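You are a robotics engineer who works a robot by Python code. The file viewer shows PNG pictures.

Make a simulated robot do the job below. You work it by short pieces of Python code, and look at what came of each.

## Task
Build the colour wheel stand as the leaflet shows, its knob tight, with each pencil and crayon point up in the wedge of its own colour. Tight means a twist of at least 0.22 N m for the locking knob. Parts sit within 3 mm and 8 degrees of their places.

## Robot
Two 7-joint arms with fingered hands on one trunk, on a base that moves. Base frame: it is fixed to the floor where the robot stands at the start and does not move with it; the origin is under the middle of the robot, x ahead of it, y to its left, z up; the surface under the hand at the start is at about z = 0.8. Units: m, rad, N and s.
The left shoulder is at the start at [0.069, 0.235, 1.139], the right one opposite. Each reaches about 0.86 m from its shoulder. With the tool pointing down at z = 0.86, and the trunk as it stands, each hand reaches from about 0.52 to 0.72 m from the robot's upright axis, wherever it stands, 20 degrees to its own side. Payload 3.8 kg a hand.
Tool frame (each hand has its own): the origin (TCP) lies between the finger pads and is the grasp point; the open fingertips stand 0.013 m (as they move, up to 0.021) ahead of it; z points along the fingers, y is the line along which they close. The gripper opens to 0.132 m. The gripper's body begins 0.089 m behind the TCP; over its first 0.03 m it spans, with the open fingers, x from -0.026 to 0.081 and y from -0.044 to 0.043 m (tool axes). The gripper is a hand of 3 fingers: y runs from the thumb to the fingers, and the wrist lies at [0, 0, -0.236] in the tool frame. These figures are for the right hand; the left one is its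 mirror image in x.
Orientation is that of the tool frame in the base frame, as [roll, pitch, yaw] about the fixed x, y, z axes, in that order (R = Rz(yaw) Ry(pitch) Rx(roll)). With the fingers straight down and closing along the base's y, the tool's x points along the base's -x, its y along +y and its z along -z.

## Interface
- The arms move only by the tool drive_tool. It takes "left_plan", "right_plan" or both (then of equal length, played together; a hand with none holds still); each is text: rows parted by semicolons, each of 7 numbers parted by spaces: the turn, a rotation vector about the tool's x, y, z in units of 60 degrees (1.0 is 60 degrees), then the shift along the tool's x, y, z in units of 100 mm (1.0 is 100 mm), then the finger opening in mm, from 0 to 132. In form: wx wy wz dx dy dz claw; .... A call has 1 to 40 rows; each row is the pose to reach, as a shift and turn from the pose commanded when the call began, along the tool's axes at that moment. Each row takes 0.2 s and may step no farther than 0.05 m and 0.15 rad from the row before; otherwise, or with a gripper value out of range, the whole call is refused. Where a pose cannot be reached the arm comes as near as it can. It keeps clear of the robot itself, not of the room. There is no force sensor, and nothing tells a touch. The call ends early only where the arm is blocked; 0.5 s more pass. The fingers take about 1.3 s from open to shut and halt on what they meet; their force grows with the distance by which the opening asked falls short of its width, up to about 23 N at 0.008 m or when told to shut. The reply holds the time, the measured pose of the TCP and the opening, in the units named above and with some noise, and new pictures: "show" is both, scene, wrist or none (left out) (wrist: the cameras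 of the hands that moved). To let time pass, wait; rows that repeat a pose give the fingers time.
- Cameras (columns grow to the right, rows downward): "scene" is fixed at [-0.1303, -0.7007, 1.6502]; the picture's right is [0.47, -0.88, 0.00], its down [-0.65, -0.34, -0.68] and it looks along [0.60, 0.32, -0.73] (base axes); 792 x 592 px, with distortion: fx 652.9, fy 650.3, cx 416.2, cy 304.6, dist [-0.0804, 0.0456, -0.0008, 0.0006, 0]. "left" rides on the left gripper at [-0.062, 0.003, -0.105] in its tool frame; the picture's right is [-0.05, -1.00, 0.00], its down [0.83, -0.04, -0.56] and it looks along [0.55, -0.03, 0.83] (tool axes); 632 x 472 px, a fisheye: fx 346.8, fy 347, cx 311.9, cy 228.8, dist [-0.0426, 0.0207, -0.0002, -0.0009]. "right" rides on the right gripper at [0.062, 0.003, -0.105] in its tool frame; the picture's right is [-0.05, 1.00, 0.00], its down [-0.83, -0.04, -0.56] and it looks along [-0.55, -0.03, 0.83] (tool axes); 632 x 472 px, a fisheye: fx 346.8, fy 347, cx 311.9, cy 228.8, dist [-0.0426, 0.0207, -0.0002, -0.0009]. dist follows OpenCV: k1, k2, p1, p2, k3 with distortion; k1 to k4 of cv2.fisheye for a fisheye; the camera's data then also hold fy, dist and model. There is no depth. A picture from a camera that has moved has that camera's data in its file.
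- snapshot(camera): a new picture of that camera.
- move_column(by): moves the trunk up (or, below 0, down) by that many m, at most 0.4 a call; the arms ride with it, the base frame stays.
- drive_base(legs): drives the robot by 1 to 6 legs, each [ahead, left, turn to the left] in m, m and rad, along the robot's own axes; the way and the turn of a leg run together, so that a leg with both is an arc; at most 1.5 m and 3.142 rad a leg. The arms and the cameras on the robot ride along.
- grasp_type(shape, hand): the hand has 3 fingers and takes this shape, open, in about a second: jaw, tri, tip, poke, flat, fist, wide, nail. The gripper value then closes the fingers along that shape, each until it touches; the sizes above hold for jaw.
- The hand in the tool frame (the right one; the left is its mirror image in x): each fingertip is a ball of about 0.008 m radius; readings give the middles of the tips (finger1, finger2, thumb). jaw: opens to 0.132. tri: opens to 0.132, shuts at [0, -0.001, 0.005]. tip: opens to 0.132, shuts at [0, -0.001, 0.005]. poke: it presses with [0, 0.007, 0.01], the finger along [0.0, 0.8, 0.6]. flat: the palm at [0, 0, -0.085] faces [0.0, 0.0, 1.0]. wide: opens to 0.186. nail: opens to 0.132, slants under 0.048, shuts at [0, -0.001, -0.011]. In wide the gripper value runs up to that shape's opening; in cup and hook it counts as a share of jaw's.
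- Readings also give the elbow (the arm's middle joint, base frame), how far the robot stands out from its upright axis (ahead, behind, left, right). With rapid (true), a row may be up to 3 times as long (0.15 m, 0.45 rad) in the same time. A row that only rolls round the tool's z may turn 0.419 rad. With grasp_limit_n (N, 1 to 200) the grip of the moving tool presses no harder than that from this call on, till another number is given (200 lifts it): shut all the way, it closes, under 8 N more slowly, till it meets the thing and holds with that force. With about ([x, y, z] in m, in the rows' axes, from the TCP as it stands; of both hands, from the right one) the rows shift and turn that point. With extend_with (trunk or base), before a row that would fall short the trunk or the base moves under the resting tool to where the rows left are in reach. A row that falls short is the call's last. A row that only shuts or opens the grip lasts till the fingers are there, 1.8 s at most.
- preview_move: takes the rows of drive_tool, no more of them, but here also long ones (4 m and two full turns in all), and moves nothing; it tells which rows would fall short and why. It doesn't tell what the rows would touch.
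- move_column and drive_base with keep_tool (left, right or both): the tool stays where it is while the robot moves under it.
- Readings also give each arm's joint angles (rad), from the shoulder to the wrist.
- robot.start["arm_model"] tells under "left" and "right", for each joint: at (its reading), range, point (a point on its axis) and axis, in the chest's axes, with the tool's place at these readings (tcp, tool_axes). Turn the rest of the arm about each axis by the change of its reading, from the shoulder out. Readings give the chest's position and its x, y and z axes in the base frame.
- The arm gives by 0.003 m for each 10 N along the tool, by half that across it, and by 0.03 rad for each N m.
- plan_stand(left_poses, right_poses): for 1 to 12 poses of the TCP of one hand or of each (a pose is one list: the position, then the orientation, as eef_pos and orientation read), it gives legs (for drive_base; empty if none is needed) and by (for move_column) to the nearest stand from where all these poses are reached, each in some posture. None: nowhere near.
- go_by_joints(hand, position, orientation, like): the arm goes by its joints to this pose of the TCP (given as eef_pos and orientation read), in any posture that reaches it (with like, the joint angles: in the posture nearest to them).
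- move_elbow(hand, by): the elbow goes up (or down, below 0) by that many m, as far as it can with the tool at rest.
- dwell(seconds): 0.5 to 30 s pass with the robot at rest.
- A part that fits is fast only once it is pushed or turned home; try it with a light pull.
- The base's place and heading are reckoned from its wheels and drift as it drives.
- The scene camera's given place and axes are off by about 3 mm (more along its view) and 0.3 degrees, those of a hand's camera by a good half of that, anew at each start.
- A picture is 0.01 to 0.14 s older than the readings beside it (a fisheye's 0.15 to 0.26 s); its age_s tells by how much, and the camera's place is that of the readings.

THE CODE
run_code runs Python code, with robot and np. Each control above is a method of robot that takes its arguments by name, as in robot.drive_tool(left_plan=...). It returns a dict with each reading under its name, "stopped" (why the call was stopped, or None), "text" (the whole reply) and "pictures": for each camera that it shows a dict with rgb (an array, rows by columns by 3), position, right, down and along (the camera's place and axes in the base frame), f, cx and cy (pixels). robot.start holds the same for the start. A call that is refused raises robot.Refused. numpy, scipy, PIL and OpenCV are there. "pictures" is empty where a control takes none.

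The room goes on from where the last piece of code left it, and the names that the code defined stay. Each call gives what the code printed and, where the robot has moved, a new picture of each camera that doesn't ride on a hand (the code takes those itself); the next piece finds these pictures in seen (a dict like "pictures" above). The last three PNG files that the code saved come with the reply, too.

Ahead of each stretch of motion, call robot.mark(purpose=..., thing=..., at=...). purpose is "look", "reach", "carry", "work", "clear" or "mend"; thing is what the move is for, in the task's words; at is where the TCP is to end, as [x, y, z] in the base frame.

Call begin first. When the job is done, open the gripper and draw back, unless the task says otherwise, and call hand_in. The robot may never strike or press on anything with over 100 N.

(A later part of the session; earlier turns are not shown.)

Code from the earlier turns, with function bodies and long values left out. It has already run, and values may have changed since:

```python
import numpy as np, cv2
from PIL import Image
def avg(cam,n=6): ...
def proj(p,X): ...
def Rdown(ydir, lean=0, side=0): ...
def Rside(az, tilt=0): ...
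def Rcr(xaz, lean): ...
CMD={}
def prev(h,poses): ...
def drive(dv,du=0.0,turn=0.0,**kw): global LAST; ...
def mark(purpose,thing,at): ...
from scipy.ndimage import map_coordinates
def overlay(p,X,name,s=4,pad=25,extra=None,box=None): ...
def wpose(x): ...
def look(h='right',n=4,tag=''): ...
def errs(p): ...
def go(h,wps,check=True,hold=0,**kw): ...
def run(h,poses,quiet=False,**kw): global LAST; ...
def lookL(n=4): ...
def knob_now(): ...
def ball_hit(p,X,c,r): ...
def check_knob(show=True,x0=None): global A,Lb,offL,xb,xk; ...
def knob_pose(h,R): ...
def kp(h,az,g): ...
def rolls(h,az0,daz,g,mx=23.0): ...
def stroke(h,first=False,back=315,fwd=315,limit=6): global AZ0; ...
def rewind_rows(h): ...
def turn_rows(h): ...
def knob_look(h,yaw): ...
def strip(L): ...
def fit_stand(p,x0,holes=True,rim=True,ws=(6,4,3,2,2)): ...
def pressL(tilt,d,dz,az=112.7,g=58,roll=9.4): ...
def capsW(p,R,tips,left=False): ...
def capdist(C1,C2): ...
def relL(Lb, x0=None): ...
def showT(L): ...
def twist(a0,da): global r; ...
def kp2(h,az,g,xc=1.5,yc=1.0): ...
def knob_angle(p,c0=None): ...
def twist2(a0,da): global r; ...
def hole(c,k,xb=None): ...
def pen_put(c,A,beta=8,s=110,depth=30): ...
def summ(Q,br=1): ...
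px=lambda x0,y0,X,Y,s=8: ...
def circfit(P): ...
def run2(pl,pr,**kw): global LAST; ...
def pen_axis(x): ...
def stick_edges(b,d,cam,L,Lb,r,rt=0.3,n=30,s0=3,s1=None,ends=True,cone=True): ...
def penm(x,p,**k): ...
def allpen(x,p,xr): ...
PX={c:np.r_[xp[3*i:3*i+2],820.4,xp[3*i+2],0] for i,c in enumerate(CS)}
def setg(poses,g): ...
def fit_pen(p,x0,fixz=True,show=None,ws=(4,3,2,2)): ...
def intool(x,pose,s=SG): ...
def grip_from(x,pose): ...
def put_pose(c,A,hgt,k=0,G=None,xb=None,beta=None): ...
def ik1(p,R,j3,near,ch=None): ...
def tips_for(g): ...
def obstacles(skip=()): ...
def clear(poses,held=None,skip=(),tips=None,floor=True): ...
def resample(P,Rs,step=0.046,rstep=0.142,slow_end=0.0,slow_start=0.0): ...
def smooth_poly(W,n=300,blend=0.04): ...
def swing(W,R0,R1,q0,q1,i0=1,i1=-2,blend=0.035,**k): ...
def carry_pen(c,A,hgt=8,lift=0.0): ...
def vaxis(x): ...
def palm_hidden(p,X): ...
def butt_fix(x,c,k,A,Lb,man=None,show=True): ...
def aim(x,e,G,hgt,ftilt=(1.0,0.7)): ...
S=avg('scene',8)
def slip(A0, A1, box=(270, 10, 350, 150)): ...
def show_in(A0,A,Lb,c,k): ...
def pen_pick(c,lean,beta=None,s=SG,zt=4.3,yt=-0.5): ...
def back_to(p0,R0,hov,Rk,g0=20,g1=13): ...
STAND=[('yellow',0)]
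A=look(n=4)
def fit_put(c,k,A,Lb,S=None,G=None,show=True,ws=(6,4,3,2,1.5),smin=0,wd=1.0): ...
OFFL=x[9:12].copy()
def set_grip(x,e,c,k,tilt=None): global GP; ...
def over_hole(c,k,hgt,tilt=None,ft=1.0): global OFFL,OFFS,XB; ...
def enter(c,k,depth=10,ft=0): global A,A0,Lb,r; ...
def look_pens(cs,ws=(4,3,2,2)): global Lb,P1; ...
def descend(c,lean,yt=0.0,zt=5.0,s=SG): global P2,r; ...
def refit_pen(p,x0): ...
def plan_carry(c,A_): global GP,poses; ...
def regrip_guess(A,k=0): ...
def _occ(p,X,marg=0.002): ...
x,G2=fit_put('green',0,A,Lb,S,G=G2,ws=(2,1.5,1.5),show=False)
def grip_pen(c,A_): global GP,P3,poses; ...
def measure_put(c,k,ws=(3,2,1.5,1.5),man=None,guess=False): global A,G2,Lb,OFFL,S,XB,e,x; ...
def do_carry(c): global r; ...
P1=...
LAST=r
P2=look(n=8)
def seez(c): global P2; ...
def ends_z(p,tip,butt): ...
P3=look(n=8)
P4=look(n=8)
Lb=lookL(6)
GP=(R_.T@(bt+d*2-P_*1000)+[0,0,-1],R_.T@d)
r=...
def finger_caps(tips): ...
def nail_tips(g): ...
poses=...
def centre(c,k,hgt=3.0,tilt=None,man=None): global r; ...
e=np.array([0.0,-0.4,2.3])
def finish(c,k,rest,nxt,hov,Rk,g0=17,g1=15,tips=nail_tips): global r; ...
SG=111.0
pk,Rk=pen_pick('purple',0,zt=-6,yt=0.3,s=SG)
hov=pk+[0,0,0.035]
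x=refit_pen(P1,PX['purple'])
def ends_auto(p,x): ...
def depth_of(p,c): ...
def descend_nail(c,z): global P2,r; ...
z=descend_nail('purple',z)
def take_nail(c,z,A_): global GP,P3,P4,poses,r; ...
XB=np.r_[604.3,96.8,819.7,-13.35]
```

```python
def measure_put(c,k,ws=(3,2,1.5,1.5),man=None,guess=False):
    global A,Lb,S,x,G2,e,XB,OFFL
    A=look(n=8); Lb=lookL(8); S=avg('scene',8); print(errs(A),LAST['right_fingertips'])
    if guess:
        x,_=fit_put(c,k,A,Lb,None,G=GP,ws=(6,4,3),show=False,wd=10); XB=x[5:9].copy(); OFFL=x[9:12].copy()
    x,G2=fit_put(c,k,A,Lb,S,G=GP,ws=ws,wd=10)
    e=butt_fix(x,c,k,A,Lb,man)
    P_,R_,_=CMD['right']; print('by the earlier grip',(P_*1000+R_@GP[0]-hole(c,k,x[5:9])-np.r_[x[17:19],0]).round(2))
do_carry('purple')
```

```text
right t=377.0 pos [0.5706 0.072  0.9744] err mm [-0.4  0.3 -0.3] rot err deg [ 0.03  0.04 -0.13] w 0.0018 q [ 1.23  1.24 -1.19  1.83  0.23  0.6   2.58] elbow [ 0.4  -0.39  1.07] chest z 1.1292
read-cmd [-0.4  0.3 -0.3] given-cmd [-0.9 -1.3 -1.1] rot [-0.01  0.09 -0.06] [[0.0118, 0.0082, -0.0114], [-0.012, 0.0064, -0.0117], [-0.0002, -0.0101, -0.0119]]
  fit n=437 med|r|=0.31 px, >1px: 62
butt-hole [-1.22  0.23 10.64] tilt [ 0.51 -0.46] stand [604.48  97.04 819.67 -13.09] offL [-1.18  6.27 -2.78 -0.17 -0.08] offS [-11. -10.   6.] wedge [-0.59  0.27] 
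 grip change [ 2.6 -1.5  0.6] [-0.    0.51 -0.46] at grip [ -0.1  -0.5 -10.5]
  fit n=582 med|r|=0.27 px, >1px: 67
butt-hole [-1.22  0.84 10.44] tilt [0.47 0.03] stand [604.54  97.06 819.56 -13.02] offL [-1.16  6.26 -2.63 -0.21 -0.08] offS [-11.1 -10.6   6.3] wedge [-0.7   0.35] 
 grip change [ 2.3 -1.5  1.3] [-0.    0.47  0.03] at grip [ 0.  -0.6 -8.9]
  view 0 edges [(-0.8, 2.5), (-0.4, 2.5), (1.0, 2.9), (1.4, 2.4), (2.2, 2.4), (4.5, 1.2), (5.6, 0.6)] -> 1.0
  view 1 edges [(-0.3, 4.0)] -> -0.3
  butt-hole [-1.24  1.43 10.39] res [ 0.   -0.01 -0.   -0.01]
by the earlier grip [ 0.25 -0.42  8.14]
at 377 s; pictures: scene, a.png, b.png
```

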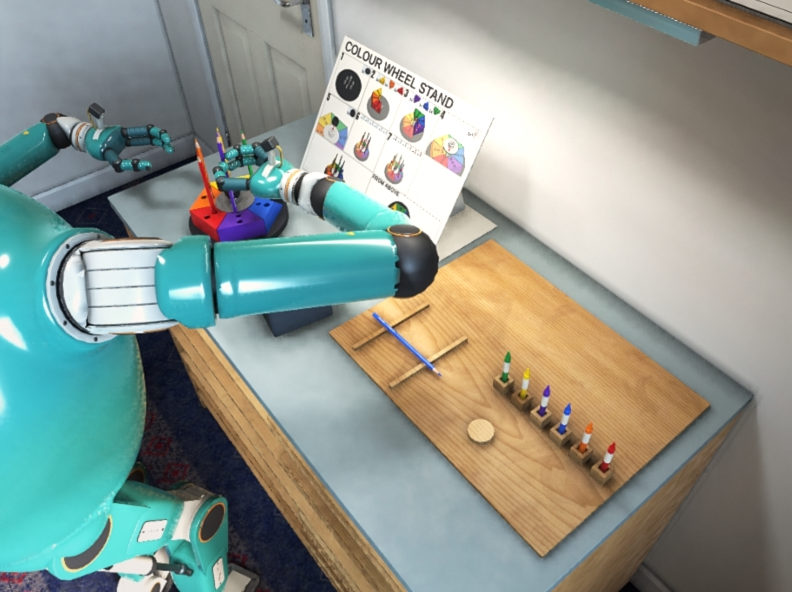

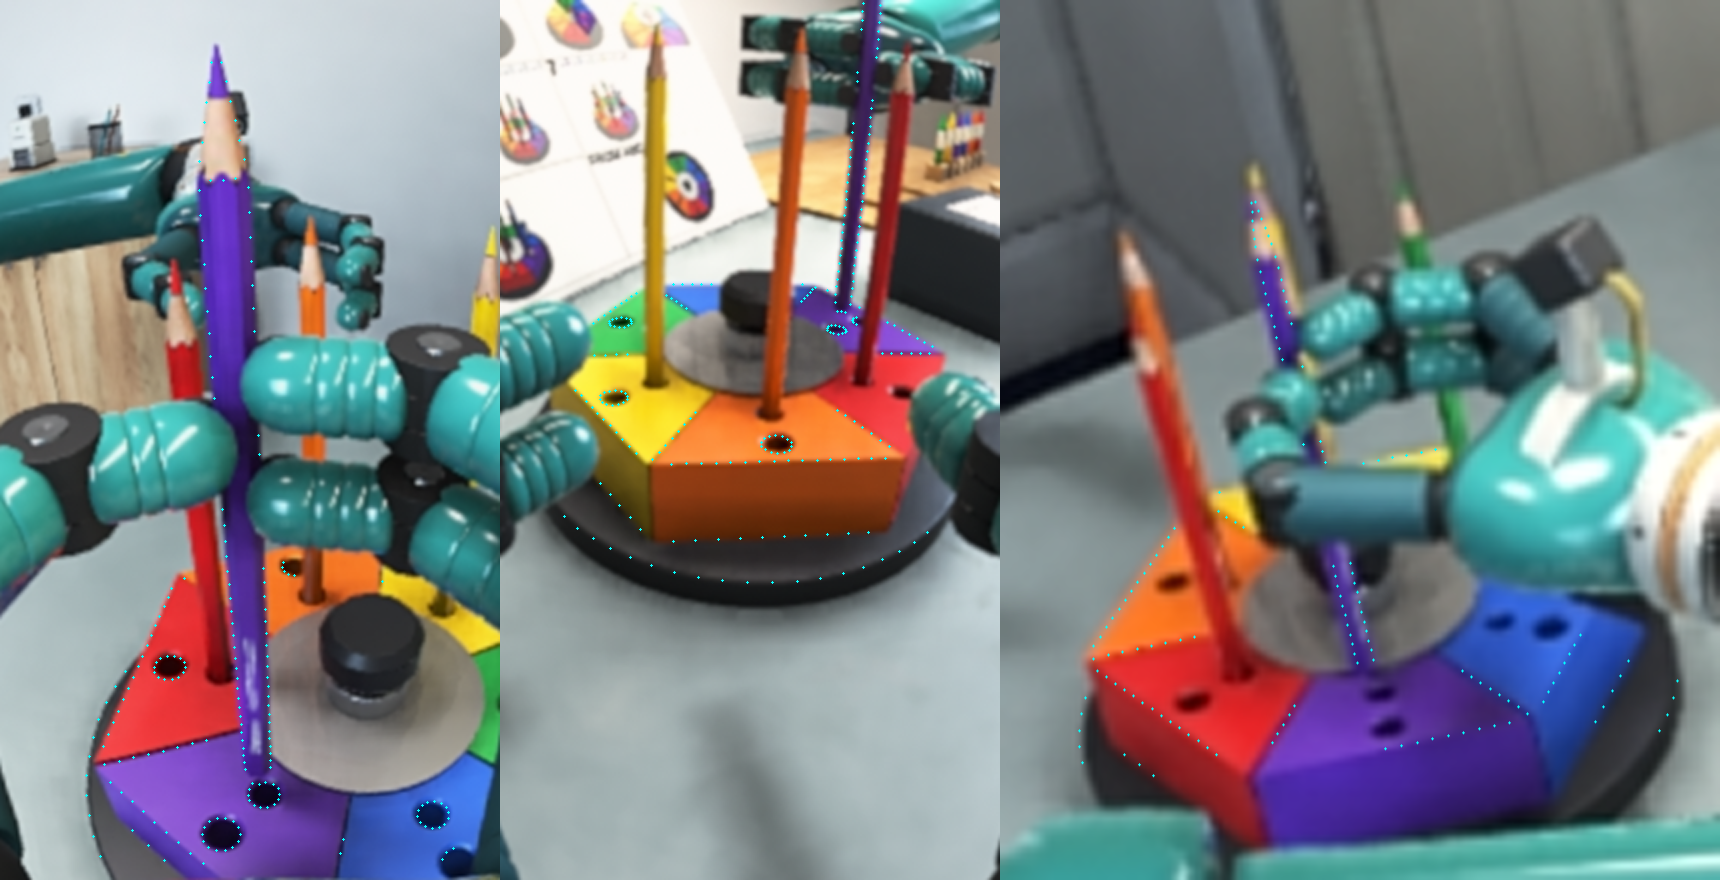

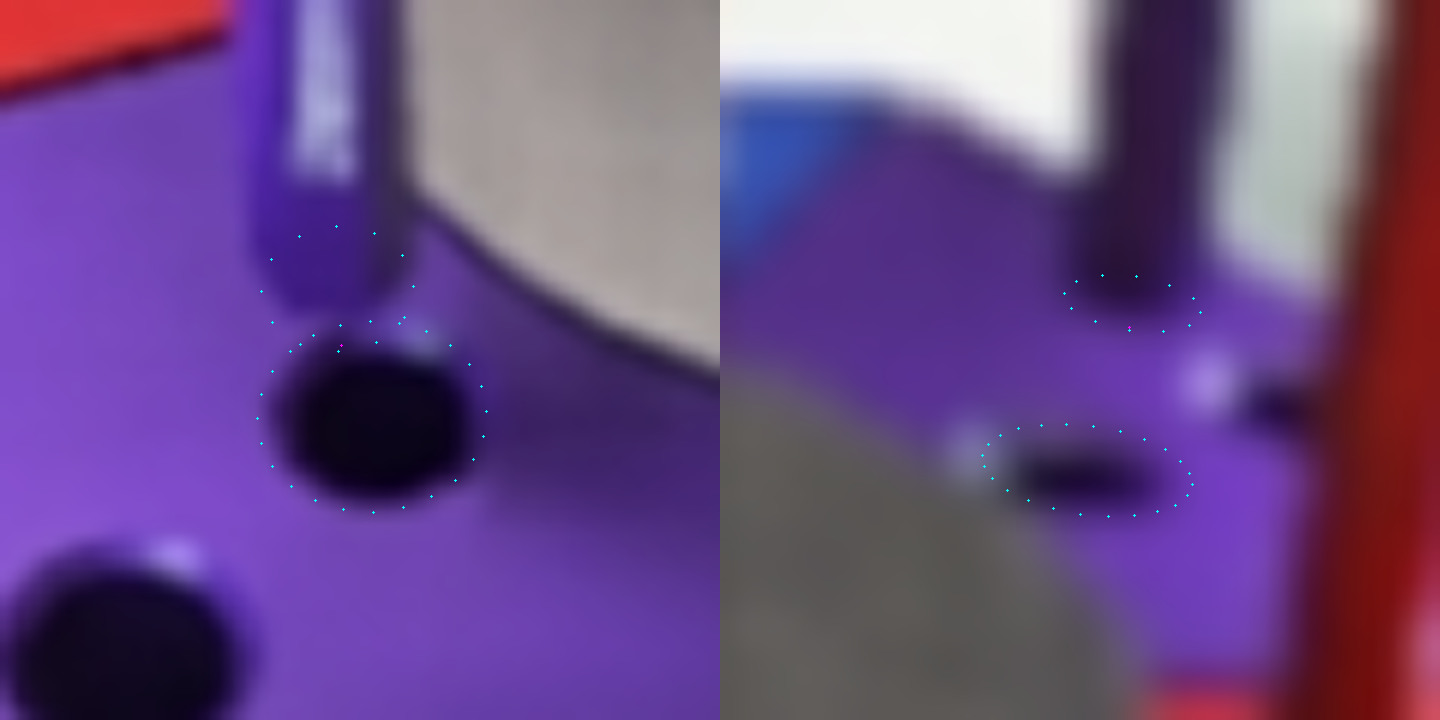

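```python
import inspect
e=butt_fix(x,'purple',0,A,Lb,man=(4.5,-0.1)); print(e, x.round(2))
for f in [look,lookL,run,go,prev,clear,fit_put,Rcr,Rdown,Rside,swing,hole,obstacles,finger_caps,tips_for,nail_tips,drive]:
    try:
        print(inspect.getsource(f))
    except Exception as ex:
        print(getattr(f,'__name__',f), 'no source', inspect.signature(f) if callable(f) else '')
```

```text
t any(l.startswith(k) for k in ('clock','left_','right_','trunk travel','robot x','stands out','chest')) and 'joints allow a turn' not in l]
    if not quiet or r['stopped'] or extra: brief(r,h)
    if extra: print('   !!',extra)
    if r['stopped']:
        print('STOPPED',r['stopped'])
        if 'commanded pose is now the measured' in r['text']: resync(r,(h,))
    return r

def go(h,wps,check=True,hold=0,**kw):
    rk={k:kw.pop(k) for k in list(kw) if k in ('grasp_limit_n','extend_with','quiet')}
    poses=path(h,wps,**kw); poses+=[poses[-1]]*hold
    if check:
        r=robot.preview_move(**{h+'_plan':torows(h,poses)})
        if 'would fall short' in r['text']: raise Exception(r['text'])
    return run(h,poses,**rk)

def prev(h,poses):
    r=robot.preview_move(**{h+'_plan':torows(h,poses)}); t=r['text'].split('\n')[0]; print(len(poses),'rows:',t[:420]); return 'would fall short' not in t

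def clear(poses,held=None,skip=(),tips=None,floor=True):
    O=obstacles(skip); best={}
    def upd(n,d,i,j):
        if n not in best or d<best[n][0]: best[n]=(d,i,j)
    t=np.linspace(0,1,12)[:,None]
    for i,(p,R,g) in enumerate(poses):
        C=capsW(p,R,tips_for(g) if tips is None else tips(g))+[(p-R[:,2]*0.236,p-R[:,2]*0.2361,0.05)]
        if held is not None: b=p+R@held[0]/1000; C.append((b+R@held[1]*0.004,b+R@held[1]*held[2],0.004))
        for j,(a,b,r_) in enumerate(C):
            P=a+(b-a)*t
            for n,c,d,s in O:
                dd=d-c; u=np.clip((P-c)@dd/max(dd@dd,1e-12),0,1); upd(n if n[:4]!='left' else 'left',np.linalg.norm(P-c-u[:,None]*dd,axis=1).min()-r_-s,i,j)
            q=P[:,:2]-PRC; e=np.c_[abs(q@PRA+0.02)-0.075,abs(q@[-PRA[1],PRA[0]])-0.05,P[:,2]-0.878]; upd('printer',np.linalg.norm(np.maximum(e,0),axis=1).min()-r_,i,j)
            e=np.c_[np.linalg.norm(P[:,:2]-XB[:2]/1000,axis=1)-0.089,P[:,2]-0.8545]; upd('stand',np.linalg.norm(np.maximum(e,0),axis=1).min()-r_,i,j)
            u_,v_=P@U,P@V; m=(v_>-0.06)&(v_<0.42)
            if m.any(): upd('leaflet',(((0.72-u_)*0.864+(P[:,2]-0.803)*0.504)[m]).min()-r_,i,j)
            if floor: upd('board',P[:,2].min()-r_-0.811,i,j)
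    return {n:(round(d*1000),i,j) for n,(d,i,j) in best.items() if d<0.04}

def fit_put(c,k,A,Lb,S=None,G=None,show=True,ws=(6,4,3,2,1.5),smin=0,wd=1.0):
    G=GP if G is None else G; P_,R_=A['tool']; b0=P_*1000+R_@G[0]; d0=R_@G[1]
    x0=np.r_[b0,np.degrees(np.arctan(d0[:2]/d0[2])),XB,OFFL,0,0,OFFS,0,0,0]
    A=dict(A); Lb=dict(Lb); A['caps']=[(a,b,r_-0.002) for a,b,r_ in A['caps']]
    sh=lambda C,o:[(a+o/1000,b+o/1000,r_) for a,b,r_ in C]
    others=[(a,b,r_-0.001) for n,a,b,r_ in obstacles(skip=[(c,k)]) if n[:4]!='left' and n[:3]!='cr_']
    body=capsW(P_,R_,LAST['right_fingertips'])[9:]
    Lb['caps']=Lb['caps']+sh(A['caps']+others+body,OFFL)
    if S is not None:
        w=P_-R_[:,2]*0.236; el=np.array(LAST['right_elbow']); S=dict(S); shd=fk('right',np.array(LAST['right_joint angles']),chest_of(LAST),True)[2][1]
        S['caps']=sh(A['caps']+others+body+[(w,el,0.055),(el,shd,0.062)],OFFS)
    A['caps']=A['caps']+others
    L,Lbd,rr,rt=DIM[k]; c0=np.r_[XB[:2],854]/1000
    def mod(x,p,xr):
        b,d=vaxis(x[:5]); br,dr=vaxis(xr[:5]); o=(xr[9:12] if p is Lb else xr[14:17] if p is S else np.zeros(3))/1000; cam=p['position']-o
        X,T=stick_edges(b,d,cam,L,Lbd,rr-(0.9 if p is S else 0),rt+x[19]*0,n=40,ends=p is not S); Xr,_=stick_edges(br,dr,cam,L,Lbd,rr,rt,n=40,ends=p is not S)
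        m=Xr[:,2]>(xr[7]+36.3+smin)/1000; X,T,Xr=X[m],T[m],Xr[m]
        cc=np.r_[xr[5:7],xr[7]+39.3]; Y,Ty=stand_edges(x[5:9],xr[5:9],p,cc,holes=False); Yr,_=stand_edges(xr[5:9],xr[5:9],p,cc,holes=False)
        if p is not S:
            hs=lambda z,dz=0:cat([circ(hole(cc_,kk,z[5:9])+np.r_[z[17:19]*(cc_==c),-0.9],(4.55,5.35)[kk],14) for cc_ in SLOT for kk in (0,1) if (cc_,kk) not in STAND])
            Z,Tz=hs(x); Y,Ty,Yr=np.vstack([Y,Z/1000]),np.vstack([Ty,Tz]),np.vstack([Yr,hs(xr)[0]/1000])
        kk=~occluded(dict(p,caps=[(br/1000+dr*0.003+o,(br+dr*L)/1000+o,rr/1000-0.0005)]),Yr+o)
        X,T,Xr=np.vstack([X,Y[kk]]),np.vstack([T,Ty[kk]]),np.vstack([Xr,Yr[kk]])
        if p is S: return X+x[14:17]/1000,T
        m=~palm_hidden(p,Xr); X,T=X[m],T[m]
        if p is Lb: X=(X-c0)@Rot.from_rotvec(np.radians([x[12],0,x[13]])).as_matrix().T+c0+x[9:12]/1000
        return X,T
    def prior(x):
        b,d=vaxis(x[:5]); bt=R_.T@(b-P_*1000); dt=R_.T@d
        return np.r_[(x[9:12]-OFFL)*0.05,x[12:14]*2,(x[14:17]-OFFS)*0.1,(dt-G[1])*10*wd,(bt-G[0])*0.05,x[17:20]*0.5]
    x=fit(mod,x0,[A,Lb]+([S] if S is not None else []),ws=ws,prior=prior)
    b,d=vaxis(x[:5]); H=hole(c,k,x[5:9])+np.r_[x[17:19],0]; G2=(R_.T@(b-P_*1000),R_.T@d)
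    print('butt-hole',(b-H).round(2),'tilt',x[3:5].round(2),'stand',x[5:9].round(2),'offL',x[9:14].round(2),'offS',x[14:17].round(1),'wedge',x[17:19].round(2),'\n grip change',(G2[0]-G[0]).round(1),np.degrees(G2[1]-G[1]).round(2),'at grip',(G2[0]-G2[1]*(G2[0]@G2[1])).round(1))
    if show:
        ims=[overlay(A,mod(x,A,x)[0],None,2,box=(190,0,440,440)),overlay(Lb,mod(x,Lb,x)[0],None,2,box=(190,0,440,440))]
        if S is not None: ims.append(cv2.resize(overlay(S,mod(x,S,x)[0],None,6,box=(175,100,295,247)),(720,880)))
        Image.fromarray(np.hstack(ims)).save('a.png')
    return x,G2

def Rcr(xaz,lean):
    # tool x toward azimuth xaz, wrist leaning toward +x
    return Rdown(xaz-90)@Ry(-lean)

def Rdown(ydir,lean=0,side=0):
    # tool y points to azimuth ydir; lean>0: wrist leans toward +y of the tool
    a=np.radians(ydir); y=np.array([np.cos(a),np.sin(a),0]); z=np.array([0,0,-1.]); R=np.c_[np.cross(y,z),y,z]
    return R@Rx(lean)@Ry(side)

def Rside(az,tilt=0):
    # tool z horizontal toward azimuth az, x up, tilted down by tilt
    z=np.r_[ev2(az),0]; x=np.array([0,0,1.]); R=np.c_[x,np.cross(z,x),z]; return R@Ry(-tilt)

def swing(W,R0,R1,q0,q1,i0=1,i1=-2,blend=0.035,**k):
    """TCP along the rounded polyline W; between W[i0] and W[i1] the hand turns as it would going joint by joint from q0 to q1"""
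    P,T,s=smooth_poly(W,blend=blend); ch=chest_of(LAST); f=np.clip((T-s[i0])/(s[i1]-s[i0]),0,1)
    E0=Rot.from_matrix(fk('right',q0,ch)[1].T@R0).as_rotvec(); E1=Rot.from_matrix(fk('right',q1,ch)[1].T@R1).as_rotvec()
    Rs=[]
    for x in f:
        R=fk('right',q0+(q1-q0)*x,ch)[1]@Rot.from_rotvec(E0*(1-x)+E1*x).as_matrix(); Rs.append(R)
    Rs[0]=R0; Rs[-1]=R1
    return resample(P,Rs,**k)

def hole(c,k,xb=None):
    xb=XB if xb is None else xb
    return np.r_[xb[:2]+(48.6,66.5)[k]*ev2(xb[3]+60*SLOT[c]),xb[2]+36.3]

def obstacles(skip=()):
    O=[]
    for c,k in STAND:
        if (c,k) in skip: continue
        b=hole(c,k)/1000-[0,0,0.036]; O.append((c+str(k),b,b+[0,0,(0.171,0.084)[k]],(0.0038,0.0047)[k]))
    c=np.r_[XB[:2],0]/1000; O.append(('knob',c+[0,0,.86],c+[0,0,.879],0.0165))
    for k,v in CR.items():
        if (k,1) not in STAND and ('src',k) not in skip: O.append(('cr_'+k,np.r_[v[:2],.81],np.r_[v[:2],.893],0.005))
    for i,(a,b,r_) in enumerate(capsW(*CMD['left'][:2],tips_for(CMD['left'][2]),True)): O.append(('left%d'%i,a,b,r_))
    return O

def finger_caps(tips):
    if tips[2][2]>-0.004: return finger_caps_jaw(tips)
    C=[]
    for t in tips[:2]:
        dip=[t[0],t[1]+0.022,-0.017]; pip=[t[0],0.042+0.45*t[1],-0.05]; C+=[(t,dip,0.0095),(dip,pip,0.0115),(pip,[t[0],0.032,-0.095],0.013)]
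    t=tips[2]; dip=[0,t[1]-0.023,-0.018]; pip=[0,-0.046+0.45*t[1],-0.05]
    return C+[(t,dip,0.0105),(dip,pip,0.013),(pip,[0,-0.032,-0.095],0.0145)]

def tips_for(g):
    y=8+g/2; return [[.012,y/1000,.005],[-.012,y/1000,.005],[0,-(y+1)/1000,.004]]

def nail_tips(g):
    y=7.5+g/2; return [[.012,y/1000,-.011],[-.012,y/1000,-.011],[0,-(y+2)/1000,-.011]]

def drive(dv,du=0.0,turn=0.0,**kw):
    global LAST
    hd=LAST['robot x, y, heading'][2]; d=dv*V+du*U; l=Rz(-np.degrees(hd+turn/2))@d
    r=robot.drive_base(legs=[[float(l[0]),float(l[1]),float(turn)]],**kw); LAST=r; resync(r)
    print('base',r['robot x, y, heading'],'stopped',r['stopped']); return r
at 377 s; pictures: b.png
```

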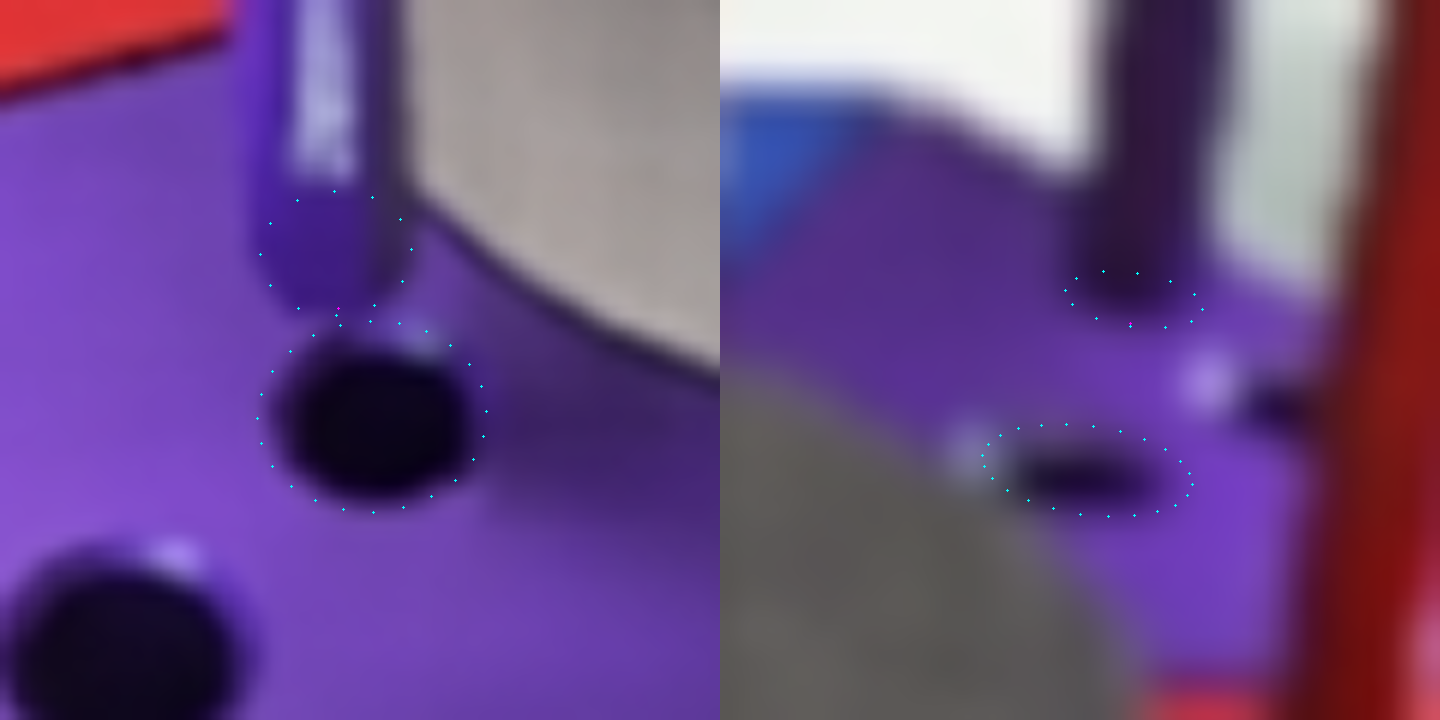

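```python
print(e.round(2)); centre('purple',0,3.0)
```

```text
[-1.27  2.96 11.26]
right t=377.9 pos [0.572  0.069  0.9669] err mm [0.7 0.3 0.5] rot err deg [ 0.19  0.1  -0.07] w 0.0018 q [ 1.21  1.23 -1.19  1.82  0.23  0.61  2.56] elbow [ 0.4  -0.4   1.07] chest z 1.1292
read-cmd [0.7 0.3 0.5] given-cmd [-1.1  0.7 -0.1] rot [ 0.25  0.07 -0.02] [[0.0118, 0.0082, -0.0114], [-0.012, 0.0064, -0.0117], [-0.0002, -0.0101, -0.0119]]
  fit n=593 med|r|=0.27 px, >1px: 60
butt-hole [-1.1   0.87  4.  ] tilt [ 0.1  -0.21] stand [604.7   96.07 818.43 -13.16] offL [-1.33  7.31 -1.49 -0.11  0.01] offS [-11.5 -10.1   7.8] wedge [-0.    0.02] 
 grip change [-0.1 -0.3 -0.4] [-0.    0.1  -0.21] at grip [-0.  -0.8 -7.6]
  view 0 edges [(-0.4, 3.1), (0.8, 2.6), (2.0, 0.9)] -> 0.8
Traceback (most recent call last):
  File "code159", line 1, in <module>
    print(e.round(2)); centre('purple',0,3.0)
                       ~~~~~~^^^^^^^^^^^^^^^^
  File "code151", line 7, in centre
    measure_put(c,k,ws=(3,2,1.5,1.5),man=man)
    ~~~~~~~~~~~^^^^^^^^^^^^^^^^^^^^^^^^^^^^^^
  File "code156", line 7, in measure_put
    e=butt_fix(x,c,k,A,Lb,man)
ValueError: max() iterable argument is empty
at 378 s; pictures: scene, a.png
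```

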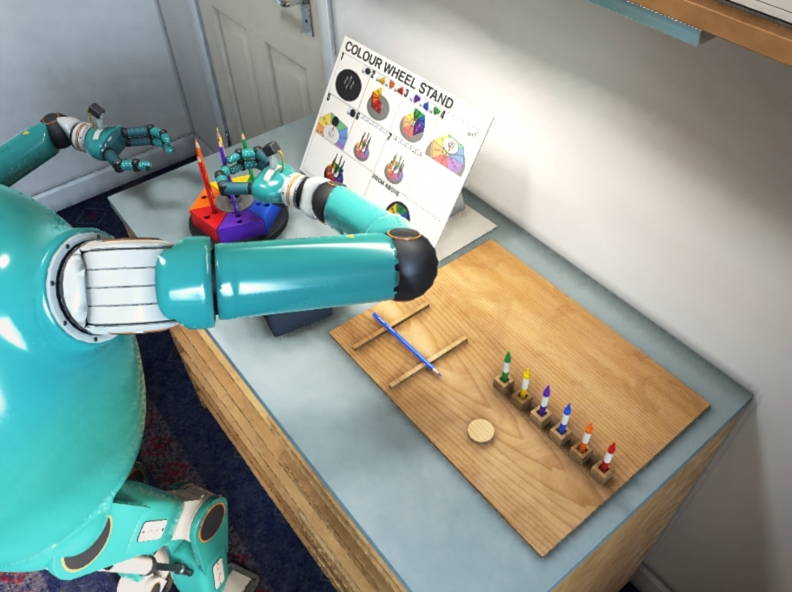

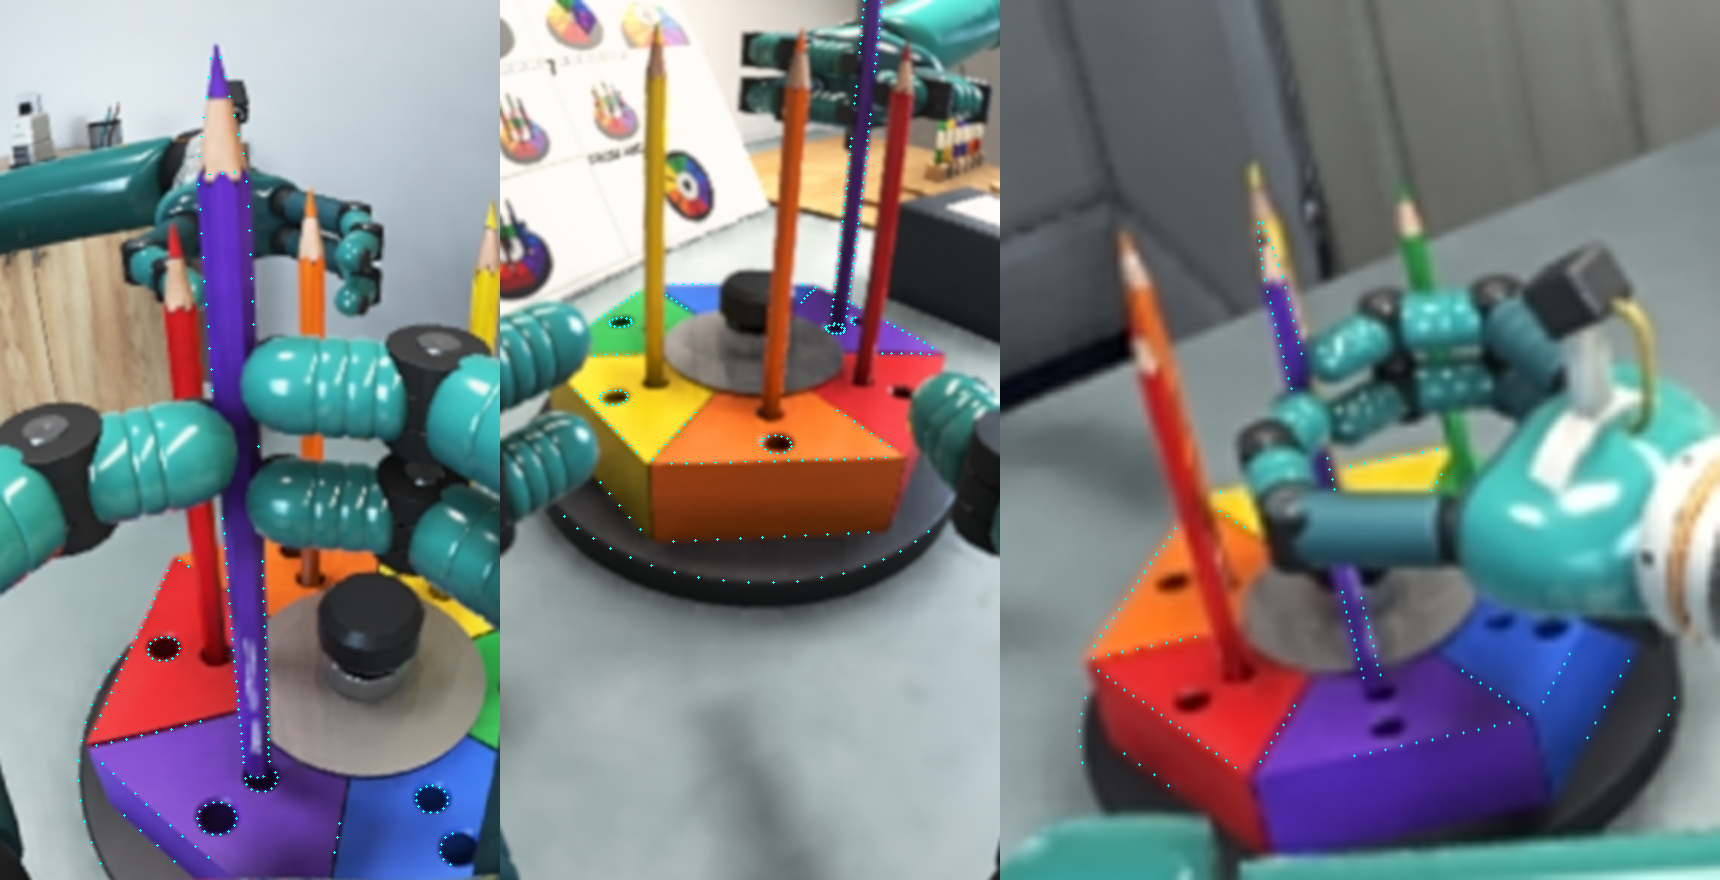

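```python
e=butt_fix(x,'purple',0,A,Lb,man=(0.8,0.0)); print(e)
```

```text
view 0 edges [(-0.4, 3.1), (0.8, 2.6), (2.0, 0.9)] -> 0.8
  view 1 edges [] -> 0.0
  butt-hole [-1.11  1.23  4.17] res [ 0.   -0.   -0.   -0.01]
[-1.1093  1.2325  4.1668]
at 378 s; pictures: b.png
```

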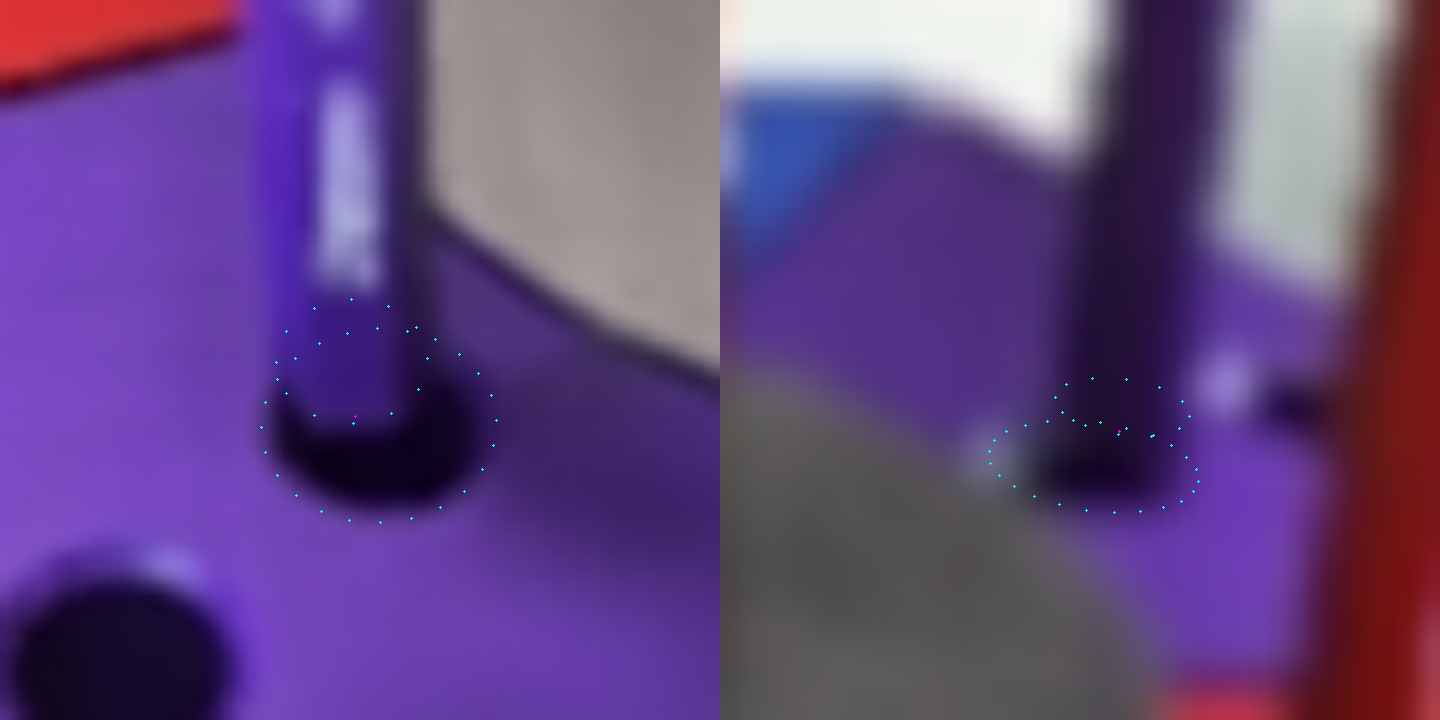

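```python
x[3:5]=0; e=np.array([-1.1,0.85,4.0]); enter('purple',0)
```

```text
right t=379.4 pos [0.5726 0.0688 0.9528] err mm [0.2 1.  0.4] rot err deg [ 0.24  0.06 -0.07] w 0.0003 q [ 1.19  1.21 -1.19  1.79  0.22  0.63  2.54] elbow [ 0.4  -0.39  1.06] chest z 1.1292
[[0.0122, 0.0071, -0.0109], [-0.012, 0.0064, -0.0117], [0.0003, -0.0097, -0.0117]]
at 379 s; pictures: scene, c.png
```

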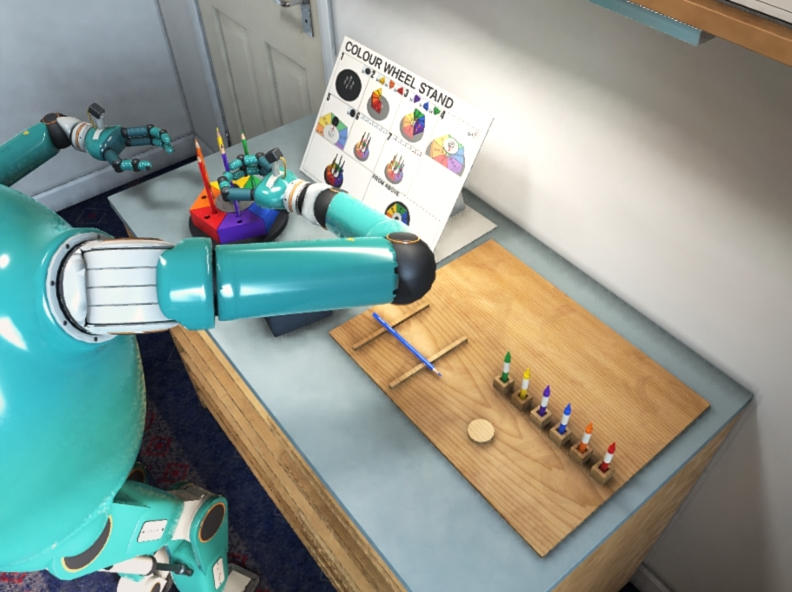

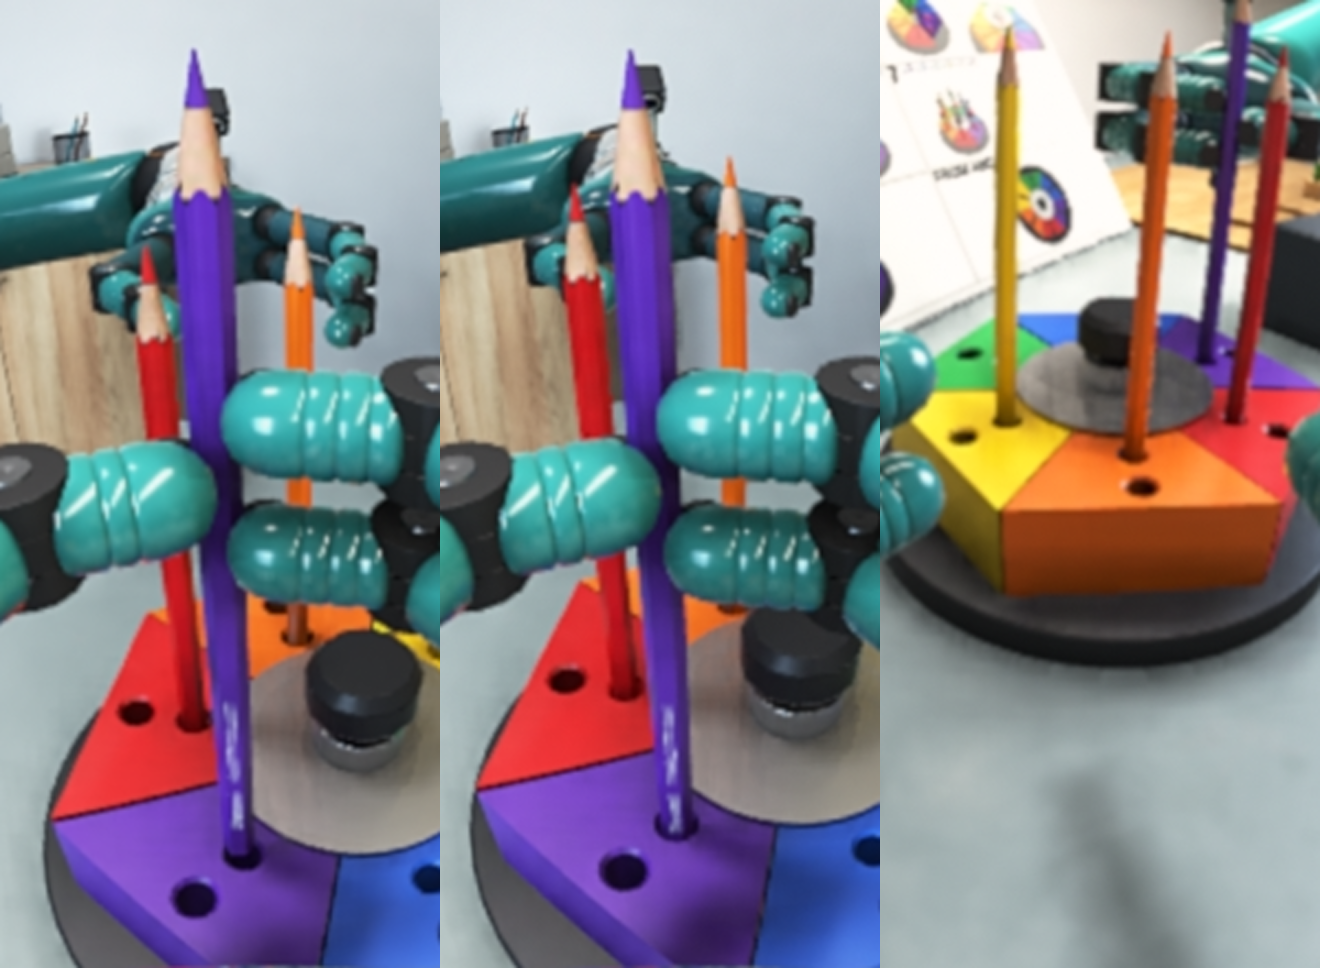

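```python
pk,Rk=pen_pick('blue',0,zt=-6,yt=0.3,s=SG); hov=pk+[0,0,0.035]
finish('purple',0,23,'blue pencil',hov,Rk,16,16); look_pens(['blue']); PX['blue']=refit_pen(P1,PX['blue']); z=depth_of(P1,'blue'); print(PX['blue'])
```

```text
{'knob': (38, 0, 3), 'printer': (28, 0, 11), 'board': (39, 27, 6)} {'board': (39, 23, 6)}
34 rows: every row is in reach
right t=387.8 pos [ 0.4535 -0.3861  0.8497] err mm [-0.3  0.9  0.3] rot err deg [ 0.23 -0.05 -0.08] w 0.0139 q [ 0.91  2.13 -1.1   2.13 -1.33  0.91  0.81] elbow [ 0.23 -0.46  1.26] chest z 1.1251
read-cmd [-0.3  0.9  0.3] given-cmd [-1.2  1.5  1.7] rot [ 0.16 -0.06 -0.11]
  fit n=78 med|r|=0.41 px, >1px: 8
blue [0.09 1.03 0.04 0.21 0.01] at x=0: s=112.0 y=0.18 z=28.94  yaw -0.21 pitch 0.01
ends [301.9  26.6] [321.1 340.9] z 29.8
[ 494.942  -282.8225  820.5025 -111.6627    0.0095]
at 388 s; pictures: scene, a.png
```

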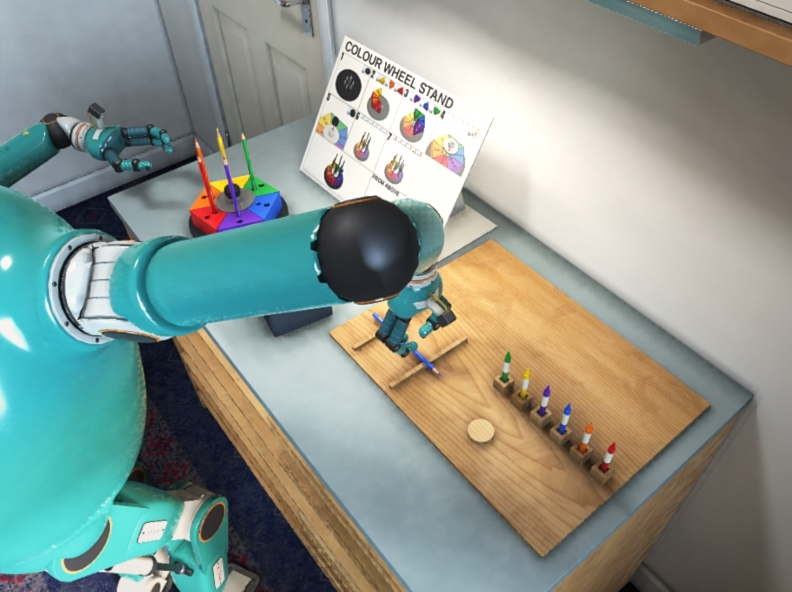

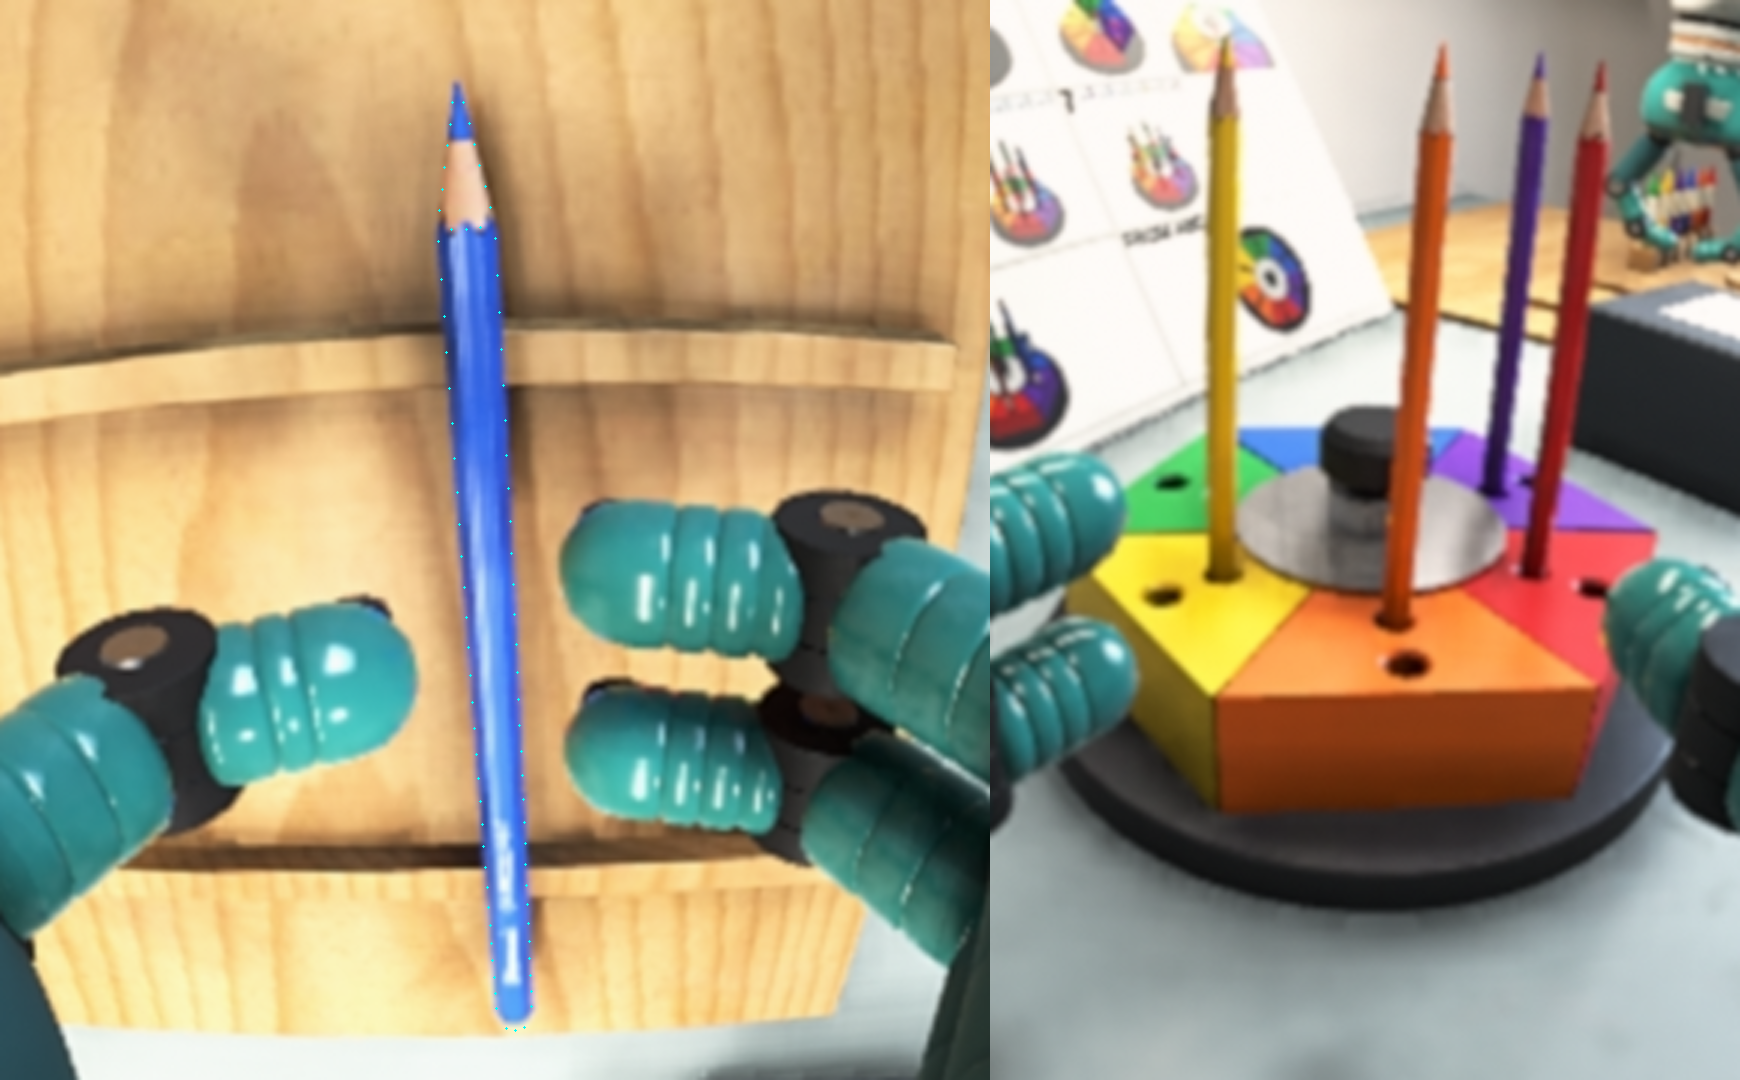

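```python
z=descend_nail('blue',z)
for A_ in (84,90,96,102):
    pe,Re=put_pose('blue',A_,-33); print(A_,clear([(pe,Re,16)],tips=nail_tips), ik1(pe,Re,-1.2,np.array([1.2,1.2,-1.2,1.8,0.2,0.6,2.6])))
```

```text
fit n=77 med|r|=0.43 px, >1px: 8
right t=389.5 pos [ 0.4535 -0.3843  0.813 ] err mm [-0.8  1.7 -0.4] rot err deg [ 0.23 -0.05 -0.27] w 0.0139 q [ 0.86  2.05 -1.12  2.1  -1.42  0.85  0.87] elbow [ 0.24 -0.47  1.24] chest z 1.1251
at x=0: s=111.4 y=-0.10 z=-6.28  yaw -0.21 pitch 0.01
ends [297.2  23.6] [321.8 390.1] z -7.0
84 {'green0': (31, 0, 3), 'purple0': (2, 0, 7)} [ 1.1909  1.1677 -1.2     1.661   0.2816  0.6348  2.4866]
90 {'green0': (29, 0, 3), 'purple0': (6, 0, 7)} [ 1.2218  1.1269 -1.2     1.5535  0.1552  0.7779  2.6101]
96 {'green0': (26, 0, 4), 'purple0': (11, 0, 7)} [ 1.2549  1.0765 -1.2     1.4377  0.0653  0.9283  2.6932]
102 {'green0': (22, 0, 4), 'purple0': (15, 0, 7)} [ 1.2901  1.0169 -1.2     1.3123 -0.0031  1.084   2.7505]
at 390 s; pictures: scene, a.png
```

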